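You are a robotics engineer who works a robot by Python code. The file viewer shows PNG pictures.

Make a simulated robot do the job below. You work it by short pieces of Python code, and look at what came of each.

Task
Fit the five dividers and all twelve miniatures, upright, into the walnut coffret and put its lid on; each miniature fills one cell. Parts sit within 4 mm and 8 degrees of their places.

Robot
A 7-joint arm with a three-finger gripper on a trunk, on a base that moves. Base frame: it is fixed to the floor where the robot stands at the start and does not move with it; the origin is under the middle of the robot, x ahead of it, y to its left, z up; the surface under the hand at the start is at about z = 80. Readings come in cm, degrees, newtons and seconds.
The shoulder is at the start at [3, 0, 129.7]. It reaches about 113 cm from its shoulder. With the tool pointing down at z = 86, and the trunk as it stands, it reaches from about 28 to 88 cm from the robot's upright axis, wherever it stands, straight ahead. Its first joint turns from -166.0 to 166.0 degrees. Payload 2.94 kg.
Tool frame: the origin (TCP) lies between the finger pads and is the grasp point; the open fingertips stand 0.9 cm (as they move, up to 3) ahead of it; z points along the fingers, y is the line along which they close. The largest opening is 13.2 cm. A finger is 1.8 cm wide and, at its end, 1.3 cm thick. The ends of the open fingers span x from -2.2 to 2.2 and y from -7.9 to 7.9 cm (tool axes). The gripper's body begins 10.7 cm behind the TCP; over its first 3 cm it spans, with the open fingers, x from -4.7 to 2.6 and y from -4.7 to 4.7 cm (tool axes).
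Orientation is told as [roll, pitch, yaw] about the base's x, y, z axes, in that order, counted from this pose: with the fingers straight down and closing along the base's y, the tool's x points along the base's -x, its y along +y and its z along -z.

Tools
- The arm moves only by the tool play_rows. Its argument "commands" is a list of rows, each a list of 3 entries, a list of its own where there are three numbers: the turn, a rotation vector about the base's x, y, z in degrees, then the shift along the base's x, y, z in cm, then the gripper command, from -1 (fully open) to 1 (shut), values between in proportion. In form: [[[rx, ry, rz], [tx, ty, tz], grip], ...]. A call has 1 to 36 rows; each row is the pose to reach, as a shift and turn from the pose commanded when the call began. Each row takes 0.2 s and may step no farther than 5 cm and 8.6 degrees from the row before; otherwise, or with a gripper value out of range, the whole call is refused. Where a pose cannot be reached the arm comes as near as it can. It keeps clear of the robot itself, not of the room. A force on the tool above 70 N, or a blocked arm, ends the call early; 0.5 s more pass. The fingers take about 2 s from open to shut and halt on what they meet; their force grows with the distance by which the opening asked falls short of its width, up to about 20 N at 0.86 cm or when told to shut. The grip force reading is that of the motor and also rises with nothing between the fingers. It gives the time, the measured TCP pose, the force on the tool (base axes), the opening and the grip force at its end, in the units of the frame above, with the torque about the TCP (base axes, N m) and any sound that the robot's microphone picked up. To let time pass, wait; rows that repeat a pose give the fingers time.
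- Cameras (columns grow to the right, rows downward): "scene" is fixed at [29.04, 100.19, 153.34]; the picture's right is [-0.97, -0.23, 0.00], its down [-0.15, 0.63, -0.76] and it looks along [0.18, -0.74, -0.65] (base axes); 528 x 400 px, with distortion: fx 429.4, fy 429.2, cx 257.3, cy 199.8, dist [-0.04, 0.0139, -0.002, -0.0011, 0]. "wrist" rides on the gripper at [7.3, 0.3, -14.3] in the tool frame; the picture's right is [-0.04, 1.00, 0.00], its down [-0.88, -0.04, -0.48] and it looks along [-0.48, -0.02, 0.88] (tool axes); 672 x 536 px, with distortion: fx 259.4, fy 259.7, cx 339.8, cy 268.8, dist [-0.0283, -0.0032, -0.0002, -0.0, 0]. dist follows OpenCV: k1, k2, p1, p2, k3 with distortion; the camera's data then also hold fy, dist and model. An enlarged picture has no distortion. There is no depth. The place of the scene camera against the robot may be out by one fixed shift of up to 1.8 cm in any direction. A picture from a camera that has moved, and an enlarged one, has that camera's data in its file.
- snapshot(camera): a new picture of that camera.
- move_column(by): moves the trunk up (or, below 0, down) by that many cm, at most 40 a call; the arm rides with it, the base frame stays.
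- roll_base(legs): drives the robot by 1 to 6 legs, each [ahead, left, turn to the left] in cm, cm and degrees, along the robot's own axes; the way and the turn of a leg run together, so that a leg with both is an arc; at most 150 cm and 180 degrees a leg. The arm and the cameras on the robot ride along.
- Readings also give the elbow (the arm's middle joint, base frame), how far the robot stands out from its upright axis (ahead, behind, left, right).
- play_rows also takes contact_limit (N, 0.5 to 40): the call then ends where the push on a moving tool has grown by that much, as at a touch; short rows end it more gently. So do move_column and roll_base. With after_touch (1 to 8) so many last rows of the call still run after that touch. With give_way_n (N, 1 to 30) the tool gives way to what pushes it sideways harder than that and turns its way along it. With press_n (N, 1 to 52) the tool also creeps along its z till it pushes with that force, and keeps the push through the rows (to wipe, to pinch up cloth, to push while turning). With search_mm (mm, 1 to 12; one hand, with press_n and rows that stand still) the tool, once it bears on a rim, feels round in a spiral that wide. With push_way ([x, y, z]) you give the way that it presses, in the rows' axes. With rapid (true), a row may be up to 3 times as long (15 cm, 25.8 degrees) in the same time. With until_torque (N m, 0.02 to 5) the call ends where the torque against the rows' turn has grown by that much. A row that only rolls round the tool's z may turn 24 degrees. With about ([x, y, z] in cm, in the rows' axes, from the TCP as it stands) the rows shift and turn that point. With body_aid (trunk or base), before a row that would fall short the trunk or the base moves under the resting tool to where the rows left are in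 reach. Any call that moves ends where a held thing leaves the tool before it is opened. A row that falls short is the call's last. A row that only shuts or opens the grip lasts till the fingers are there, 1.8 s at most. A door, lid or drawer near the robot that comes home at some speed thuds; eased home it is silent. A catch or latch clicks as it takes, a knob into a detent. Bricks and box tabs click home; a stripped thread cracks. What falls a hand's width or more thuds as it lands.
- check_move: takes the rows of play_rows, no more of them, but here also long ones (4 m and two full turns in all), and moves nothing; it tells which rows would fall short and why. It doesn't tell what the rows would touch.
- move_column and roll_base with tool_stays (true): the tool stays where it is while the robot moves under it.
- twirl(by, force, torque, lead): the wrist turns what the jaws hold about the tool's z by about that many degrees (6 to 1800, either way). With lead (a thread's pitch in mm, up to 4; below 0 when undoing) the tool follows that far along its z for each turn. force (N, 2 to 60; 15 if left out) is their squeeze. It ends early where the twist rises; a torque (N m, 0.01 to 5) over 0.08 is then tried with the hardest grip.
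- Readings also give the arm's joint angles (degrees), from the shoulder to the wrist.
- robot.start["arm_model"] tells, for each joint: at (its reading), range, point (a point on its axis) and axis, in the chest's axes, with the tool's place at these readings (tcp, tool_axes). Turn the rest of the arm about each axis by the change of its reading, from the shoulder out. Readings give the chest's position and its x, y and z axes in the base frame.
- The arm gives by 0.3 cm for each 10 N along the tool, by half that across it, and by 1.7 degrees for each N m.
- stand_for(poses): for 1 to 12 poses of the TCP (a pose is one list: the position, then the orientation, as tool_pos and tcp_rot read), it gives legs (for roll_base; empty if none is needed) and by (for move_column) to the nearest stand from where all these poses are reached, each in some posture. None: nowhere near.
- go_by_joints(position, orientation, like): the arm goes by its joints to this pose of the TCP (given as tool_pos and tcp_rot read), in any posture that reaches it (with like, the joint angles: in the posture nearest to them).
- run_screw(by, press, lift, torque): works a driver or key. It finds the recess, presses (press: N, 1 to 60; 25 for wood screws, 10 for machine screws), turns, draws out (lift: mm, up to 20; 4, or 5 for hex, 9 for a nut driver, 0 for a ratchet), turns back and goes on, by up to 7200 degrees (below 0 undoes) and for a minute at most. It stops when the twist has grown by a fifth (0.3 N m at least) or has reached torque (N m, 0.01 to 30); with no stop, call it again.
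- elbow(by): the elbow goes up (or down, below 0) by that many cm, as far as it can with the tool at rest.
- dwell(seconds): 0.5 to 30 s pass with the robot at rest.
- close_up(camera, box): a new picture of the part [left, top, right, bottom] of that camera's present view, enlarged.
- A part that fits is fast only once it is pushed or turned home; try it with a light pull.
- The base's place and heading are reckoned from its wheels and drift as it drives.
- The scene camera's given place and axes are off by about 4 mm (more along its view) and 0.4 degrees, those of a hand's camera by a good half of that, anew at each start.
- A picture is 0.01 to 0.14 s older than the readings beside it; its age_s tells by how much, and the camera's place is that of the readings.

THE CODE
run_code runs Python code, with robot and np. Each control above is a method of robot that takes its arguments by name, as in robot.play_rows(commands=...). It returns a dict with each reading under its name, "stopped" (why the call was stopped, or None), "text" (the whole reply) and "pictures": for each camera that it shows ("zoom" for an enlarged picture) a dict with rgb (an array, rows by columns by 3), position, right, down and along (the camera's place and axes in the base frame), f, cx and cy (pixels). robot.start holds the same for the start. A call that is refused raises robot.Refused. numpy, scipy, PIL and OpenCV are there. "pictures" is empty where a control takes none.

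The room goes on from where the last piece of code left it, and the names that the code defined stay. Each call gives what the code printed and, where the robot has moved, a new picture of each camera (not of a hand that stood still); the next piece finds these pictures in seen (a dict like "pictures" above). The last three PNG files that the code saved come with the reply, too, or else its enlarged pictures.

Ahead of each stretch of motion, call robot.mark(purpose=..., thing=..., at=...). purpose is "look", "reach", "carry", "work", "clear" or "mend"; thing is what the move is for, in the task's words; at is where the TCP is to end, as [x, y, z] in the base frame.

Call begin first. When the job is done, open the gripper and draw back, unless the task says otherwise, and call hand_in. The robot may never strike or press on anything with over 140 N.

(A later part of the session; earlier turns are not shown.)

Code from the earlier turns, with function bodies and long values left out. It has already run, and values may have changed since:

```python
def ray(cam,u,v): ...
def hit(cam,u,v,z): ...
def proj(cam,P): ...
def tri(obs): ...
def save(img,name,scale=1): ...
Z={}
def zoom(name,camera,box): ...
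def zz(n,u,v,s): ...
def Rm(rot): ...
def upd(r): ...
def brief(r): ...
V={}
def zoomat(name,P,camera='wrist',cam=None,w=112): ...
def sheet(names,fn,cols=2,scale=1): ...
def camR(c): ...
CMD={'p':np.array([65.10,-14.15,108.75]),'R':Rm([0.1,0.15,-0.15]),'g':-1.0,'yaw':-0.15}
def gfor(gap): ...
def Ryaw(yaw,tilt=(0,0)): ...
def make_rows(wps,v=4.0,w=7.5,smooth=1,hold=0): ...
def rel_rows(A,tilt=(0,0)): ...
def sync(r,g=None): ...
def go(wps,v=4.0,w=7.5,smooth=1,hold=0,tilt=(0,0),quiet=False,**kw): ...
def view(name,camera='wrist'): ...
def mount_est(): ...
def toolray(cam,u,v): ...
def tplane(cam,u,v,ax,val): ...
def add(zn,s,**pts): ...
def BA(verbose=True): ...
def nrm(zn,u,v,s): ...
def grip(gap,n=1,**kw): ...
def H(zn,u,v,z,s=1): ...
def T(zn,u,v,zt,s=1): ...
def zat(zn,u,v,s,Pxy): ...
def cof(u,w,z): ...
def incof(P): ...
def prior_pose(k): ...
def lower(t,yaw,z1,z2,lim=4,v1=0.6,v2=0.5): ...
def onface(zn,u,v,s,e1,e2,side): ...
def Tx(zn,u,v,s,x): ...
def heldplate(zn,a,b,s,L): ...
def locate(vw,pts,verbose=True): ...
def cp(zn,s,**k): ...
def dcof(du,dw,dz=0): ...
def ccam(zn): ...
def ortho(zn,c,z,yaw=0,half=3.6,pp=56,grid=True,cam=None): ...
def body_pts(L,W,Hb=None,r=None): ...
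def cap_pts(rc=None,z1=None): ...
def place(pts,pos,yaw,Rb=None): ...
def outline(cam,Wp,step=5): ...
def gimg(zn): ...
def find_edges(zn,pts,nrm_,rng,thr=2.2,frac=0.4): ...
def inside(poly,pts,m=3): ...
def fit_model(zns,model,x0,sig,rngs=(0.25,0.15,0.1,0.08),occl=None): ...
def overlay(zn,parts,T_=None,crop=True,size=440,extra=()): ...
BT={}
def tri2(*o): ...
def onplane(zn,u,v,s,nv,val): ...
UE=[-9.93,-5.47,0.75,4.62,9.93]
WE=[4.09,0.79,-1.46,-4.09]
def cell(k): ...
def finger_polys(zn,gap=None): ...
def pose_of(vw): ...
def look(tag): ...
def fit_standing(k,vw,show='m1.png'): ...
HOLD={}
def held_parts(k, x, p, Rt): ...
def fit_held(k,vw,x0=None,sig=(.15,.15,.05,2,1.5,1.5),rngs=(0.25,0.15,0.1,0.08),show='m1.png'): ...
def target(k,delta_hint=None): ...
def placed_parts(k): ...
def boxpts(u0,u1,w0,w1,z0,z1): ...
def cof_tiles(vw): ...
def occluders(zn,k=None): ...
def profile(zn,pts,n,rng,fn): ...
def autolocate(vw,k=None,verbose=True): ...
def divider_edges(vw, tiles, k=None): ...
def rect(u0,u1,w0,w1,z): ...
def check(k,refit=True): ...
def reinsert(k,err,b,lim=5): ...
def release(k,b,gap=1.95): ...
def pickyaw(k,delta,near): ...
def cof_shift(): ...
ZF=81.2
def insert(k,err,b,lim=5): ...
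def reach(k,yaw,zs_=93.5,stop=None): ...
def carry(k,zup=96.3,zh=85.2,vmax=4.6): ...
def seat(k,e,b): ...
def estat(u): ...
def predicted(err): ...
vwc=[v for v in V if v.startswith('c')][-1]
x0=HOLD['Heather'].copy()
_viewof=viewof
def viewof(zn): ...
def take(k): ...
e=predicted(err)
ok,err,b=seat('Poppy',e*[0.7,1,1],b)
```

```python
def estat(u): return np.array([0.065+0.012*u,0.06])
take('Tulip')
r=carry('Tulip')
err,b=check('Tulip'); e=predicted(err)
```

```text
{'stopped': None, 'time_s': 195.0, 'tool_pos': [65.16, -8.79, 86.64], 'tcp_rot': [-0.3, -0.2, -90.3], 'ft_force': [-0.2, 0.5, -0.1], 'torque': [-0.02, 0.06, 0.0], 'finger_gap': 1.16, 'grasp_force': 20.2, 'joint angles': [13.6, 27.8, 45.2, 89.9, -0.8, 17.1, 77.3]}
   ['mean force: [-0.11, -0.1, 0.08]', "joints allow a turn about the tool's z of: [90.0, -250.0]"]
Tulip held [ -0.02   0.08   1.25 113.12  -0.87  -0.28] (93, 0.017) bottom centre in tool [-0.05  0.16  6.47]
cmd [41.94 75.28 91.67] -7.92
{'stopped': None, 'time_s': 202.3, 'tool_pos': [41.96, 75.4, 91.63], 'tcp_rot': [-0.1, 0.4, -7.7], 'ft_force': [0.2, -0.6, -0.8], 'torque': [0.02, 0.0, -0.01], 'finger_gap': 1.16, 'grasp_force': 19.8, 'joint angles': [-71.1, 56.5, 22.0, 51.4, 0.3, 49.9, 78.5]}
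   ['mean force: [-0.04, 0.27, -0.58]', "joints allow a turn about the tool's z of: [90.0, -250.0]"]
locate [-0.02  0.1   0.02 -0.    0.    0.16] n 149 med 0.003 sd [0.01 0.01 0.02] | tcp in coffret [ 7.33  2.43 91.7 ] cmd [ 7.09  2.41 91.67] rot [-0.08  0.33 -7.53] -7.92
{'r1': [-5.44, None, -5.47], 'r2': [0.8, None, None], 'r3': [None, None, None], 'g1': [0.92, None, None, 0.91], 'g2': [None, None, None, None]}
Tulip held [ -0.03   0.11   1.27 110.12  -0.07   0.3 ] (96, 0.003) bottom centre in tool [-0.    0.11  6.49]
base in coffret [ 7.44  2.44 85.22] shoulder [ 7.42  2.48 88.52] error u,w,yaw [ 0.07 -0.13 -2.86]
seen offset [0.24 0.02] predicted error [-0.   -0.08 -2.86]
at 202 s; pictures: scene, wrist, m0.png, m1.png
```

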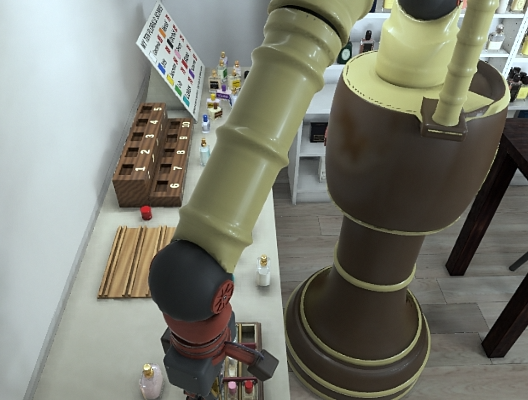

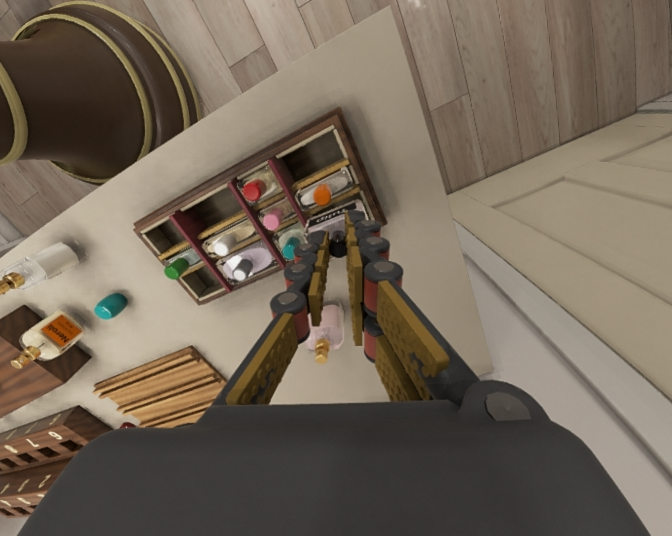

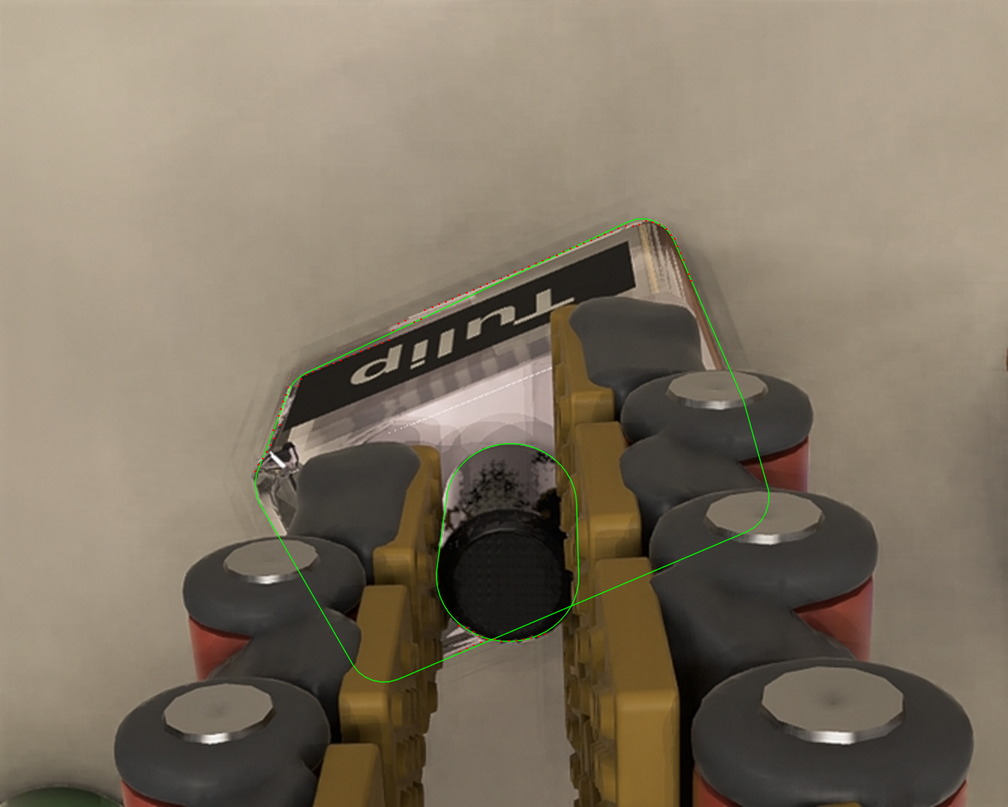

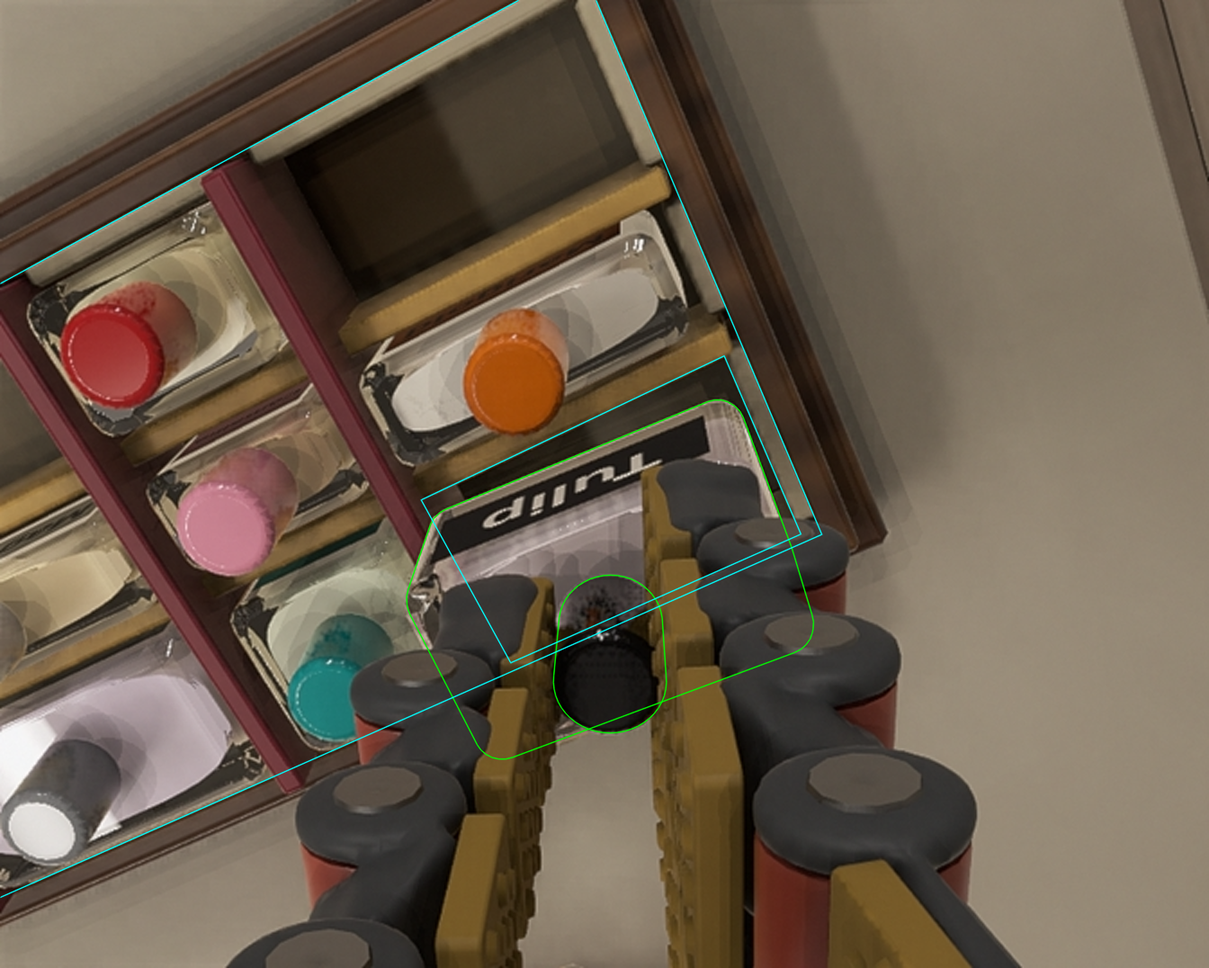

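```python
def insert(k,err,b,lim=5):
    t=CMD['p']+dcof(-err[0],-err[1]); zf=CMD['p'][2]-(b[2]-ZF); yaw=CMD['yaw']-err[2]
    big=abs(err[2])>1.2 or np.abs(err[:2]).max()>0.1
    first=([t[0],t[1],CMD['p'][2]-0.15],yaw,None,0.07) if big else ([t[0],t[1],CMD['p'][2]-0.3],yaw,None,0.25)
    r=go([first,([t[0],t[1],zf+0.5],yaw,None,0.5),([t[0],t[1],zf-0.35],yaw,None,0.3)],contact_limit=lim)
    if r['stopped']: CMD['p']=np.array([t[0],t[1],r['tool_pos'][2]]); CMD['yaw']=yaw; CMD['R']=Ryaw(yaw)
    print('expected floor at',round(zf,2),'stopped at',r['tool_pos'][2])
    return abs(r['tool_pos'][2]-zf)<0.35
e[0]+=0.02
ok,err,b=seat('Tulip',e,b)
if ok:
    release('Tulip',b)
    r=reach('Bluebell',pickyaw('Bluebell',22,30))
    vw=look('a'); x,im=fit_standing('Bluebell',vw); cof_shift()
```

```text
cmd [42.03 75.34 87.62] -5.2
{'stopped': "stopped in row 14: the force on the tool changed by as much as was asked; the commanded pose now lies on the row's line, as far along as the tool got", 'time_s': 205.9, 'tool_pos': [42.03, 75.34, 87.62], 'tcp_rot': [-0.1, 0.2, -5.2], 'ft_force': [0.1, -0.3, 0.3], 'torque': [-0.02, 0.02, 0.01], 'finger_gap': 1.16, 'grasp_force': 19.8, 'joint angles': [-71.1, 60.6, 22.0, 49.1, 0.1, 48.2, 76.1]}
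   ["joints allow a turn about the tool's z of: [90.0, -240.0]", "stopped in row 14: the force on the tool changed by as much as was asked; the commanded pose now lies on the row's line, as far along as the tool got"]
expected floor at 87.65 stopped at 87.62
locate [ 0.03  0.12  0.02 -0.01  0.01  0.12] n 122 med 0.003 sd [0.01 0.01 0.02] | tcp in coffret [ 7.26  2.5  87.69] cmd [ 7.07  2.49 87.62] rot [-0.2   0.16 -4.99] -5.06
{'r1': [-5.41, None, -5.45], 'r2': [0.81, None, None], 'r3': [None, None, None], 'g1': [0.91, None, None, None], 'g2': [None, None, None, None]}
base in coffret [ 7.35  2.52 81.2 ] shoulder [ 7.35  2.54 84.5 ] error u,w,yaw [-0.02 -0.06 -0.31]
{'stopped': None, 'time_s': 206.7, 'tool_pos': [41.88, 75.31, 87.74], 'tcp_rot': [-0.4, 0.2, -5.1], 'ft_force': [0.1, -0.5, 0.0], 'torque': [0.0, 0.01, 0.01], 'finger_gap': 2.01, 'grasp_force': 0.1, 'joint angles': [-71.1, 60.4, 22.1, 49.3, 0.1, 48.2, 76.1]}
   ['mean force: [-0.1, 0.16, 0.43]', "joints allow a turn about the tool's z of: [90.0, -240.0]"]
cmd [72.43 -9.86 86.65] 36.58
{'stopped': None, 'time_s': 213.3, 'tool_pos': [72.46, -9.83, 86.55], 'tcp_rot': [0.1, 0.0, 36.3], 'ft_force': [0.2, 0.8, -0.9], 'torque': [0.0, -0.04, 0.02], 'finger_gap': 2.34, 'grasp_force': 0.0, 'joint angles': [13.1, 34.9, 40.4, 80.3, 0.4, 24.2, -50.0]}
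   ["joints allow a turn about the tool's z of: [220.0, -120.0]"]
Bluebell standing [ 72.38  -9.94 104.45] change [-0.05 -0.07 -0.12] (105, 0.005) in tool [0.1  0.01 1.15]
coffret shift (u,w) at its two near corners [[-0.01, 0.02], [0.0, 0.01]]
at 213 s; pictures: scene, wrist, seat.png, m1.png
```

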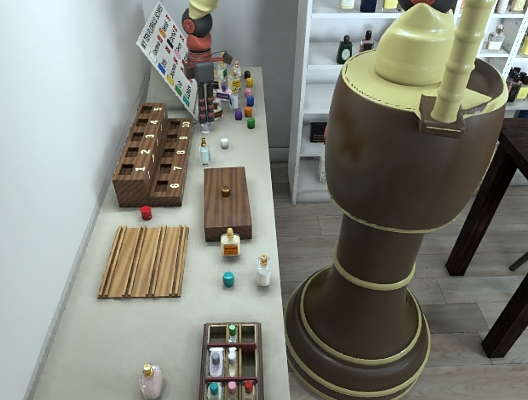

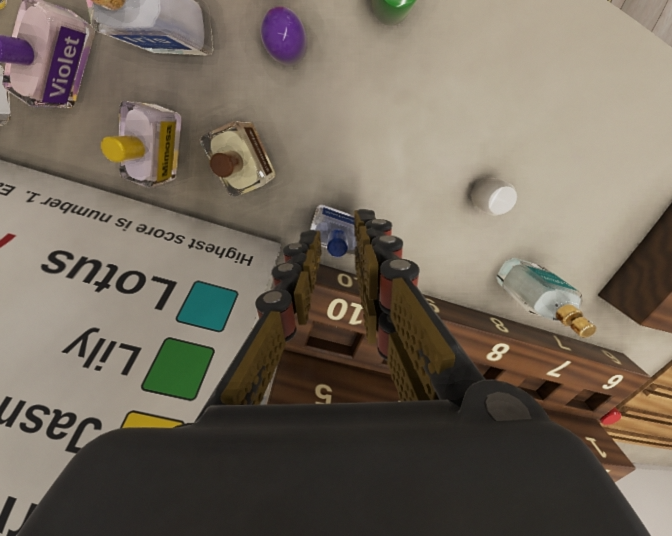

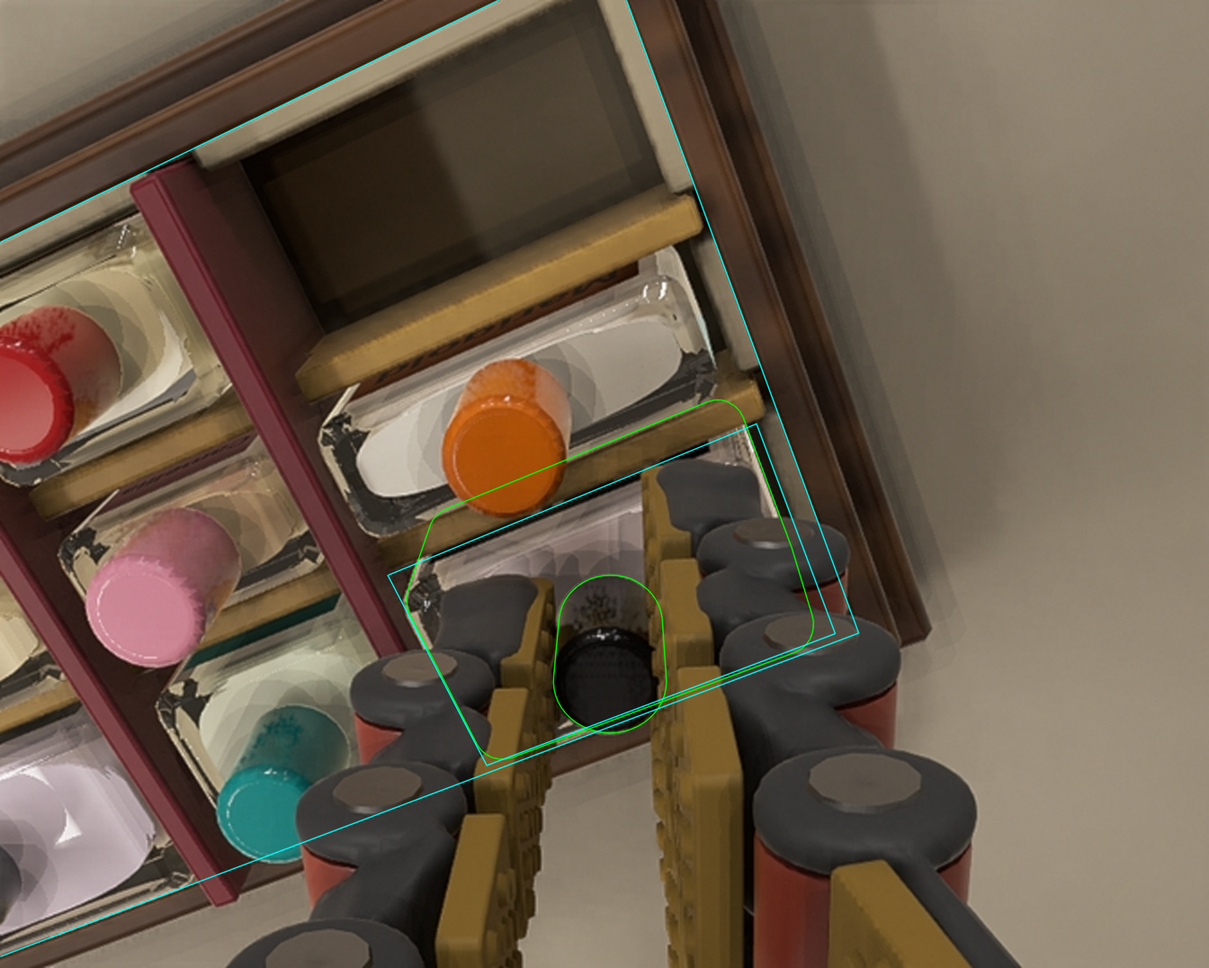

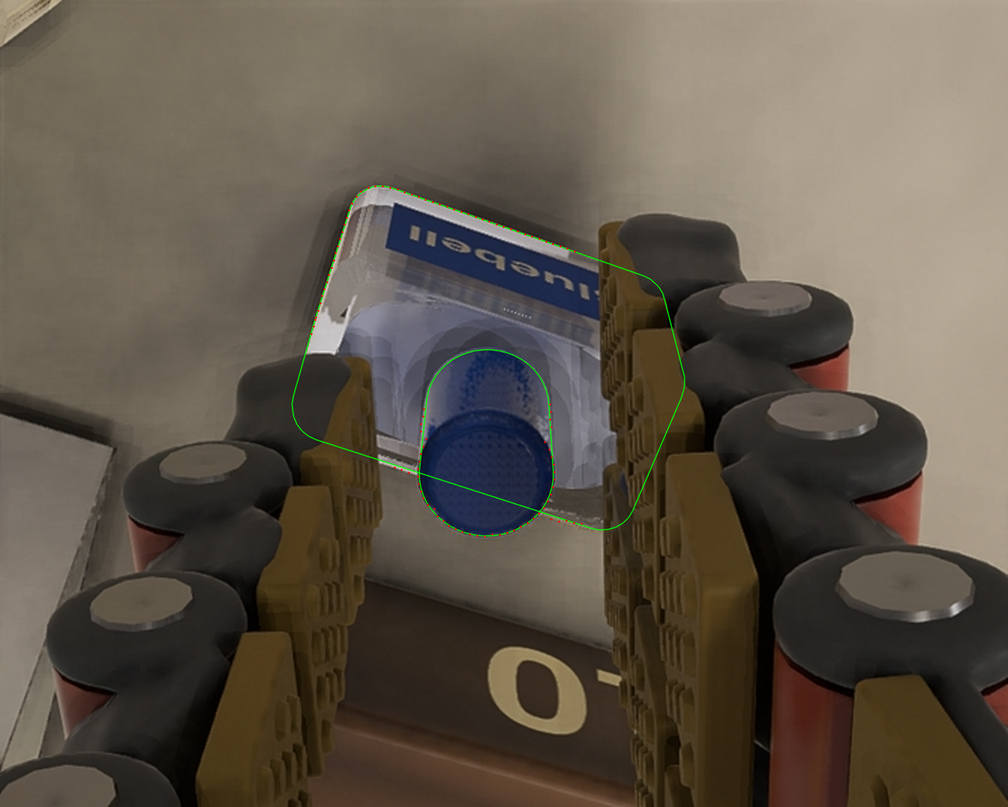

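```python
for k in ['Freesia','Mimosa','Violet']: fit_standing(k,vw,show=None)
take('Bluebell')
r=carry('Bluebell')
err,b=check('Bluebell'); e=predicted(err)
```

```text
Freesia standing [ 71.8  -18.26  53.74] change [-0.06 -0.05  0.16] (239, 0.015) in tool [ 5.5  -6.35  1.14]
Mimosa standing [ 74.4  -23.8   12.91] change [-0.06 -0.01 -0.03] (266, 0.014) in tool [  6.69 -12.35   1.12]
Violet standing [ 72.84 -30.91  -4.52] change [-0.03  0.03  0.02] (320, 0.02) in tool [ 12.17 -17.15   1.11]
{'stopped': None, 'time_s': 214.5, 'tool_pos': [72.47, -9.86, 86.58], 'tcp_rot': [0.1, 0.0, 36.3], 'ft_force': [0.6, 0.1, -0.3], 'torque': [0.01, -0.04, 0.05], 'finger_gap': 1.19, 'grasp_force': 19.4, 'joint angles': [13.1, 34.9, 40.4, 80.3, 0.3, 24.3, -50.0]}
   ['mean force: [-0.35, 0.08, -0.22]', "joints allow a turn about the tool's z of: [220.0, -120.0]"]
Bluebell held [ 0.07  0.09  1.22 70.54  0.2   0.24] (60, 0.001) bottom centre in tool [0.09 0.07 6.44]
cmd [40.88 59.56 91.64] 34.66
{'stopped': None, 'time_s': 220.8, 'tool_pos': [40.9, 59.52, 91.58], 'tcp_rot': [0.0, -0.2, 35.0], 'ft_force': [-0.5, 0.1, -0.4], 'torque': [0.0, 0.0, 0.01], 'finger_gap': 1.19, 'grasp_force': 19.7, 'joint angles': [-67.4, 34.2, 36.5, 77.1, -0.3, 31.7, 32.5]}
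   ['mean force: [0.38, -0.17, -0.44]', "joints allow a turn about the tool's z of: [140.0, -200.0]"]
locate [ 0.03  0.07  0.01 -0.   -0.    0.15] n 129 med 0.001 sd [0.01 0.01 0.02] | tcp in coffret [-7.74 -2.72 91.61] cmd [-7.78 -2.8  91.64] rot [ 0.03 -0.16 35.09] 34.66
{'r1': [None, None, None], 'r2': [None, None, None], 'r3': [4.63, None, None], 'g1': [None, None, None, None], 'g2': [None, None, None, None]}
Bluebell held [ 0.07  0.08  1.22 70.73  0.12  0.33] (60, 0.001) bottom centre in tool [0.1  0.07 6.44]
base in coffret [-7.7  -2.83 85.18] shoulder [-7.69 -2.82 88.48] error u,w,yaw [0.08 0.01 0.37]
seen offset [0.04 0.07] predicted error [0.02 0.02 0.37]
at 221 s; pictures: scene, wrist, m0.png, m1.png
```

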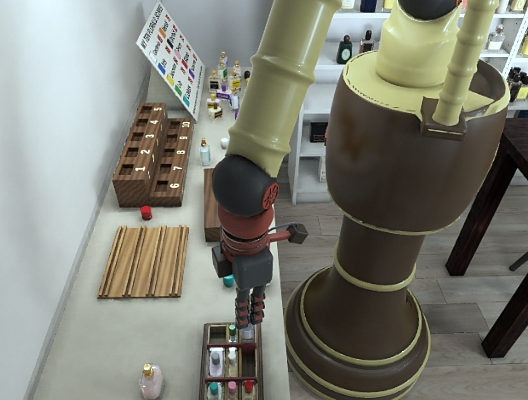

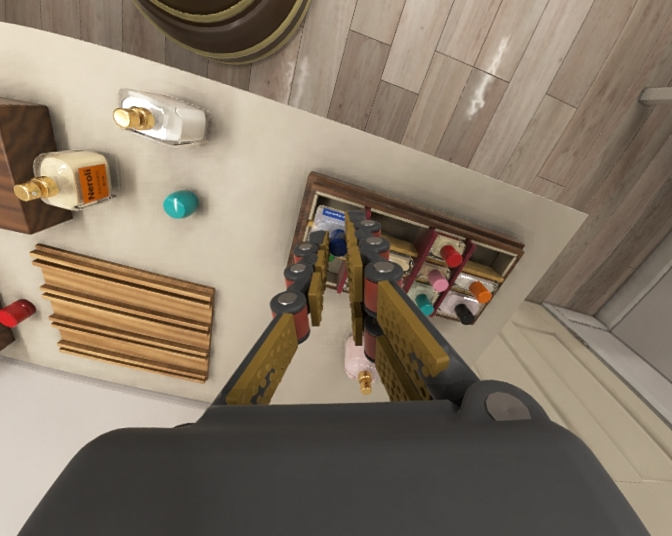

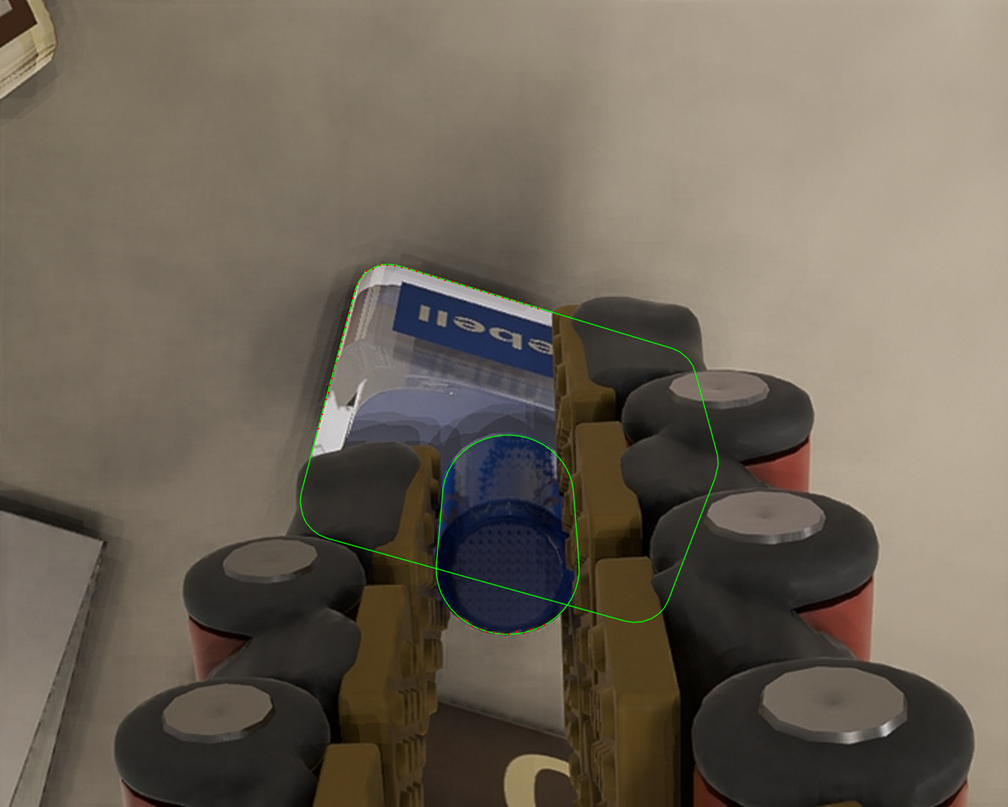

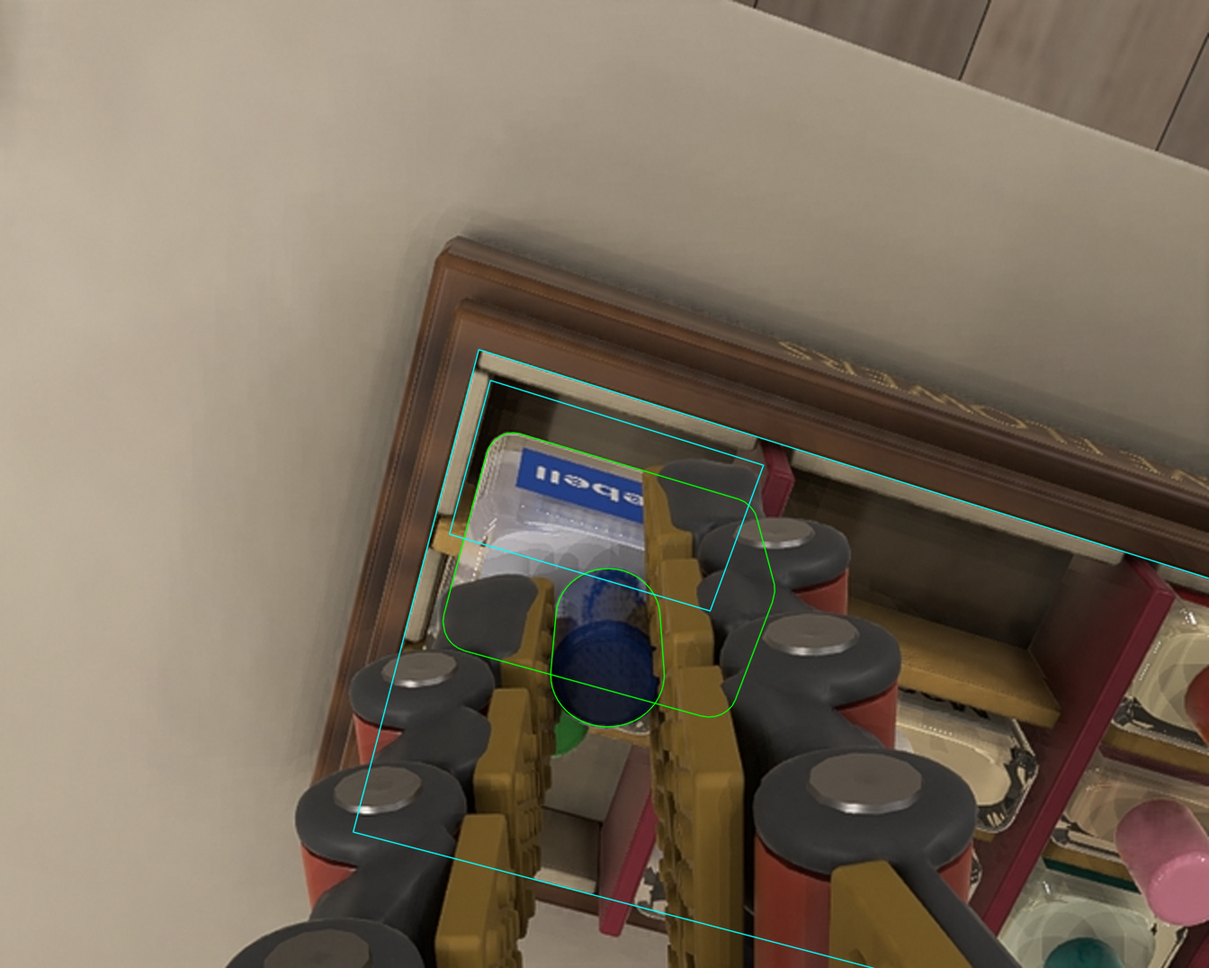

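```python
e[0]+=0.015
ok,err,b=seat('Bluebell',e,b)
if ok:
    release('Bluebell',b)
    r=reach('Freesia',pickyaw('Freesia',-22,-60))
    vw=look('a'); x,im=fit_standing('Freesia',vw); cof_shift()
```

```text
cmd [40.87 59.51 87.58] 34.4
{'stopped': "stopped in row 12: the force on the tool changed by as much as was asked; the commanded pose now lies on the row's line, as far along as the tool got", 'time_s': 223.8, 'tool_pos': [40.87, 59.51, 87.58], 'tcp_rot': [0.0, -0.1, 34.4], 'ft_force': [0.1, 0.2, 0.4], 'torque': [-0.02, 0.01, -0.01], 'finger_gap': 1.19, 'grasp_force': 19.7, 'joint angles': [-67.3, 38.3, 37.3, 74.8, -0.2, 29.1, 32.9]}
   ["joints allow a turn about the tool's z of: [140.0, -200.0]", "stopped in row 12: the force on the tool changed by as much as was asked; the commanded pose now lies on the row's line, as far along as the tool got"]
expected floor at 87.66 stopped at 87.58
locate [ 0.06  0.01  0.05  0.   -0.    0.16] n 93 med 0.002 sd [0.01 0.01 0.02] | tcp in coffret [-7.87 -2.73 87.6 ] cmd [-7.82 -2.82 87.58] rot [ 0.02 -0.09 34.6 ] 34.29
{'r1': [None, None, None], 'r2': [None, None, None], 'r3': [4.61, None, None], 'g1': [None, None, None, None], 'g2': [None, None, None, None]}
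base in coffret [-7.83 -2.84 81.17] shoulder [-7.82 -2.83 84.47] error u,w,yaw [-0.06  0.   -0.12]
{'stopped': None, 'time_s': 224.8, 'tool_pos': [40.89, 59.48, 87.77], 'tcp_rot': [0.0, -0.1, 34.4], 'ft_force': [0.5, 0.2, -0.7], 'torque': [-0.01, 0.0, -0.06], 'finger_gap': 1.99, 'grasp_force': 0.1, 'joint angles': [-67.3, 38.4, 37.2, 74.7, -0.1, 29.3, 32.9]}
   ['mean force: [0.02, 0.03, -0.12]', "joints allow a turn about the tool's z of: [140.0, -200.0]"]
cmd [ 71.86 -18.21  86.65] -58.42
{'stopped': None, 'time_s': 231.0, 'tool_pos': [71.89, -18.37, 86.44], 'tcp_rot': [0.1, 0.1, -58.2], 'ft_force': [0.1, 0.2, -0.9], 'torque': [0.01, 0.05, -0.03], 'finger_gap': 2.31, 'grasp_force': 0.1, 'joint angles': [21.2, 36.9, 39.4, 77.3, 0.3, 26.1, 36.6]}
   ["joints allow a turn about the tool's z of: [130.0, -210.0]"]
Freesia standing [ 71.7  -18.23  53.97] change [-0.16 -0.01  0.39] (120, 0.013) in tool [ 0.1  -0.03  1.01]
coffret shift (u,w) at its two near corners [[-0.01, 0.02], [-0.03, -0.01]]
at 231 s; pictures: scene, wrist, seat.png, m1.png
```

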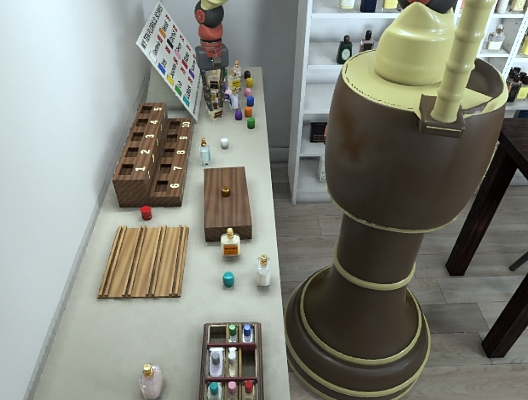

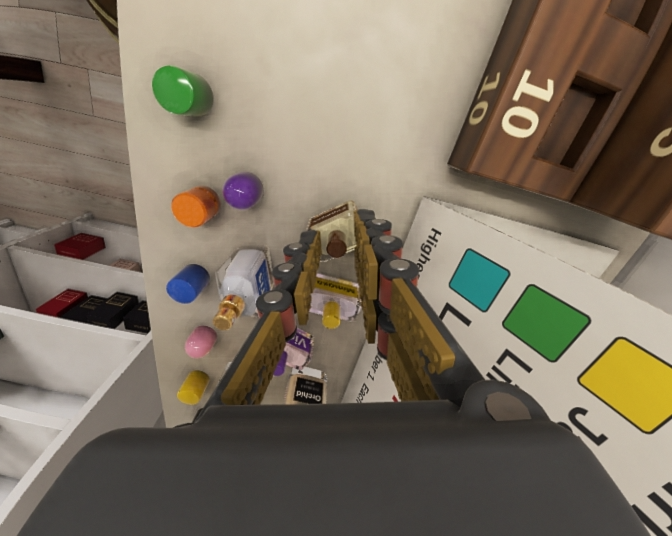

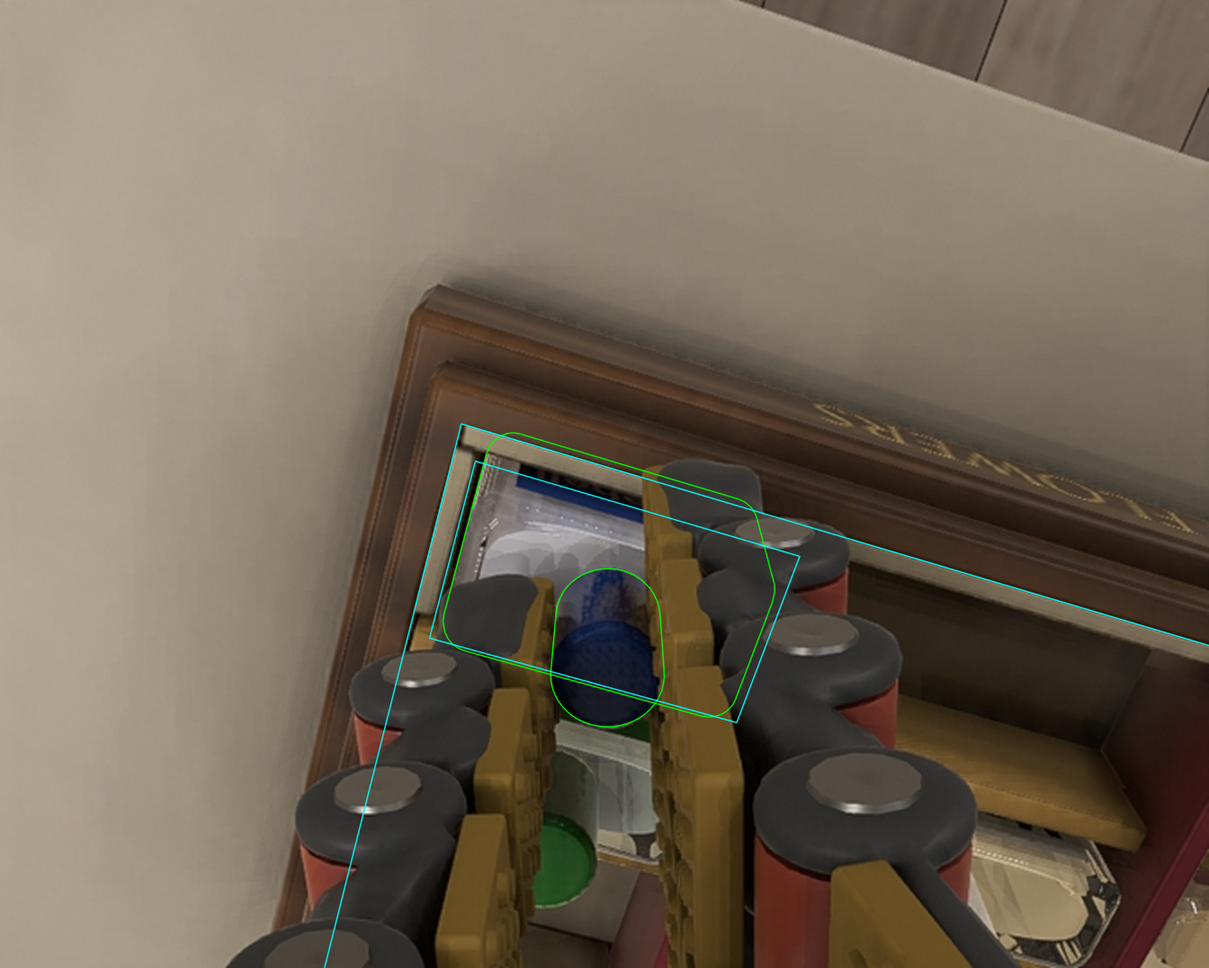

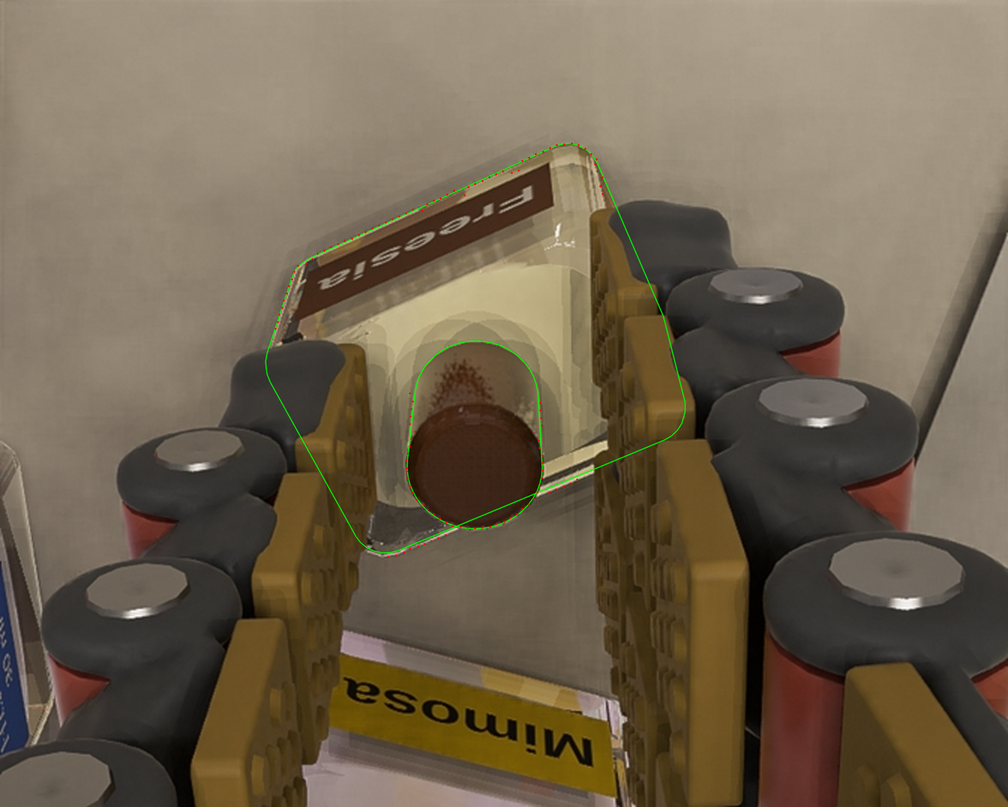

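```python
def estat(u): return np.array([0.06+0.014*u,0.06-0.002*u])
take('Freesia')
r=carry('Freesia')
err,b=check('Freesia'); e=predicted(err)
```

```text
{'stopped': None, 'time_s': 232.2, 'tool_pos': [71.88, -18.37, 86.44], 'tcp_rot': [0.0, 0.1, -58.2], 'ft_force': [-0.3, 0.1, -0.2], 'torque': [0.02, -0.03, 0.02], 'finger_gap': 1.14, 'grasp_force': 20.0, 'joint angles': [21.2, 36.9, 39.4, 77.3, 0.4, 26.2, 36.6]}
   ['mean force: [0.2, 0.01, -0.03]', "joints allow a turn about the tool's z of: [130.0, -210.0]"]
Freesia held [  0.03   0.09   1.14 112.1    0.19   0.04] (78, 0.002) bottom centre in tool [0.04 0.07 6.36]
cmd [46.   60.95 91.56] -6.9
{'stopped': None, 'time_s': 239.1, 'tool_pos': [46.0, 60.86, 91.63], 'tcp_rot': [-0.2, -0.2, -6.9], 'ft_force': [-1.0, -0.3, -1.2], 'torque': [-0.01, 0.02, 0.01], 'finger_gap': 1.14, 'grasp_force': 19.9, 'joint angles': [-63.6, 38.4, 34.0, 71.8, -0.5, 35.4, 70.7]}
   ['mean force: [0.13, 0.08, -0.83]', "joints allow a turn about the tool's z of: [100.0, -240.0]"]
locate [0.1  0.09 0.04 0.   0.   0.21] n 109 med 0.002 sd [0.01 0.01 0.02] | tcp in coffret [-7.82  2.6  91.61] cmd [-7.81  2.51 91.56] rot [-0.1  -0.19 -6.64] -6.9
{'r1': [None, None, None], 'r2': [None, None, None], 'r3': [4.65, None, None], 'g1': [0.9, None, None, None], 'g2': [None, None, None, None]}
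Freesia held [  0.01   0.11   1.15 112.04   0.18   0.36] (80, 0.005) bottom centre in tool [0.05 0.1  6.37]
base in coffret [-7.73  2.61 85.24] shoulder [-7.72  2.63 88.54] error u,w,yaw [ 0.05  0.04 -0.05]
seen offset [-0.01  0.1 ] predicted error [ 0.02  0.04 -0.05]
at 239 s; pictures: scene, wrist, m0.png, m1.png
```

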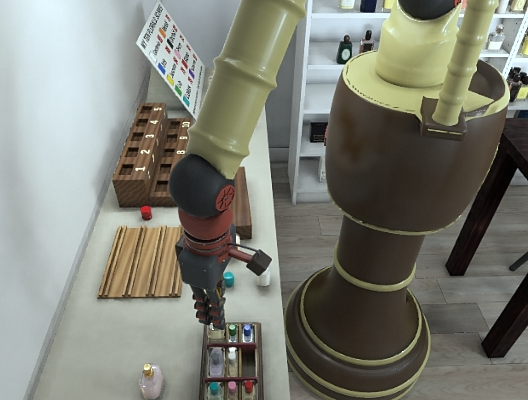

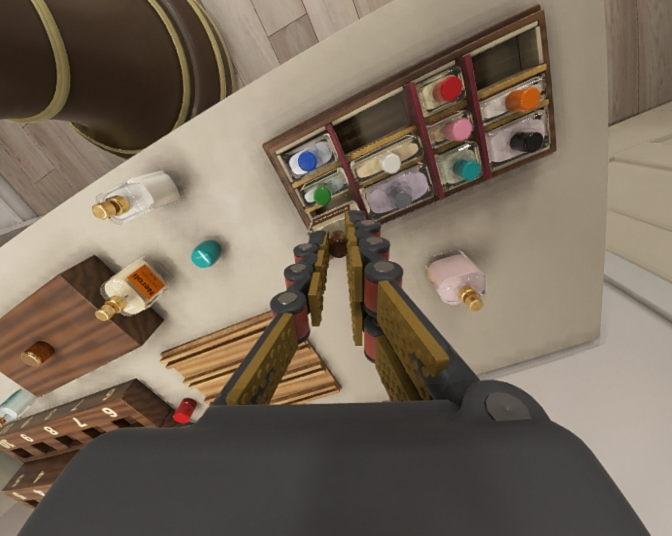

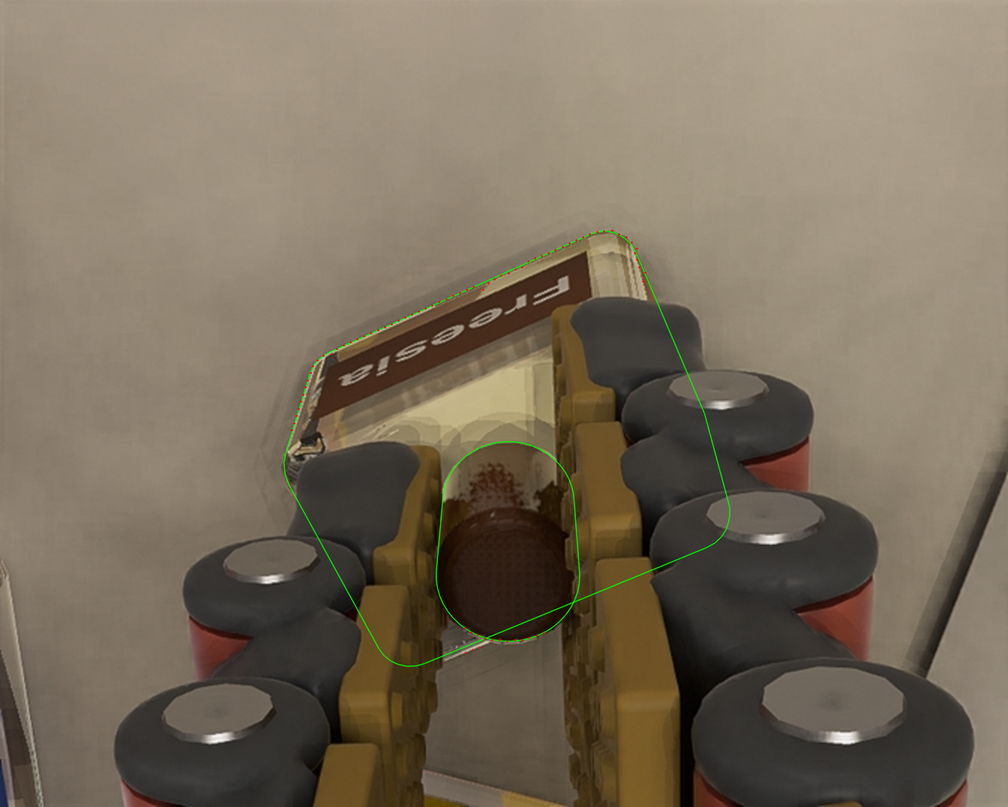

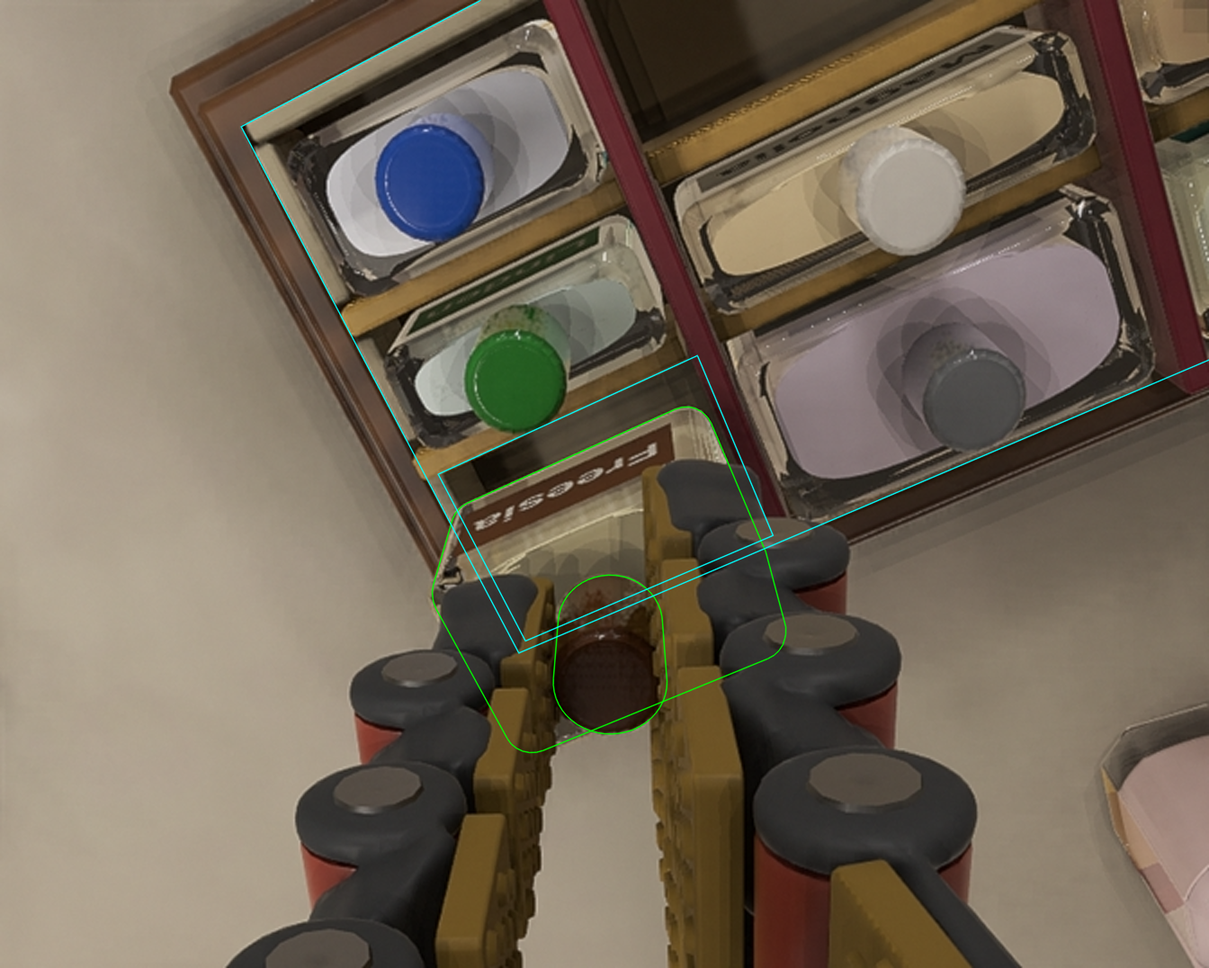

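```python
ok,err,b=seat('Freesia',e,b)
if ok:
    release('Freesia',b)
    r=reach('Mimosa',pickyaw('Mimosa',22,-60))
    vw=look('a'); x,im=fit_standing('Mimosa',vw); cof_shift()
```

```text
cmd [45.92 60.83 87.45] -6.9
{'stopped': "stopped in row 12: the force on the tool changed by as much as was asked; the commanded pose now lies on the row's line, as far along as the tool got", 'time_s': 242.1, 'tool_pos': [45.92, 60.83, 87.45], 'tcp_rot': [-0.2, -0.2, -6.9], 'ft_force': [1.0, 0.9, 0.7], 'torque': [0.04, 0.03, 0.0], 'finger_gap': 1.14, 'grasp_force': 19.9, 'joint angles': [-63.7, 42.6, 34.6, 69.4, -0.4, 33.1, 70.6]}
   ["joints allow a turn about the tool's z of: [100.0, -240.0]", "stopped in row 12: the force on the tool changed by as much as was asked; the commanded pose now lies on the row's line, as far along as the tool got"]
expected floor at 87.52 stopped at 87.45
locate [0.1  0.12 0.07 0.   0.   0.2 ] n 157 med 0.003 sd [0.01 0.01 0.02] | tcp in coffret [-7.75  2.6  87.51] cmd [-7.83  2.47 87.45] rot [-0.11 -0.15 -6.63] -6.85
{'r1': [None, None, None], 'r2': [None, None, None], 'r3': [4.64, None, None], 'g1': [None, None, None, None], 'g2': [None, None, None, None]}
base in coffret [-7.66  2.6  81.14] shoulder [-7.65  2.62 84.44] error u,w,yaw [ 0.11  0.03 -0.05]
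{'stopped': None, 'time_s': 242.9, 'tool_pos': [45.84, 60.88, 87.49], 'tcp_rot': [-0.3, -0.2, -6.9], 'ft_force': [0.3, -0.7, 0.3], 'torque': [0.0, -0.02, -0.04], 'finger_gap': 2.0, 'grasp_force': 0.1, 'joint angles': [-63.7, 42.6, 34.7, 69.5, -0.4, 33.0, 70.7]}
   ['mean force: [-0.17, -0.12, 0.19]', "joints allow a turn about the tool's z of: [100.0, -240.0]"]
cmd [ 74.46 -23.79  86.65] -55.06
{'stopped': None, 'time_s': 249.7, 'tool_pos': [74.37, -23.76, 86.83], 'tcp_rot': [-0.2, 0.2, -54.9], 'ft_force': [-0.1, -1.0, 0.2], 'torque': [0.02, -0.02, 0.01], 'finger_gap': 2.38, 'grasp_force': 0.1, 'joint angles': [24.9, 41.8, 35.8, 70.8, -0.1, 31.6, 30.0]}
   ["joints allow a turn about the tool's z of: [140.0, -200.0]"]
Mimosa standing [ 74.27 -23.78  12.13] change [-0.19  0.01 -0.81] (114, 0.013) in tool [-0.02 -0.02  1.37]
coffret shift (u,w) at its two near corners [[-0.02, 0.04], [-0.03, -0.01]]
at 250 s; pictures: scene, wrist, seat.png, m1.png
```

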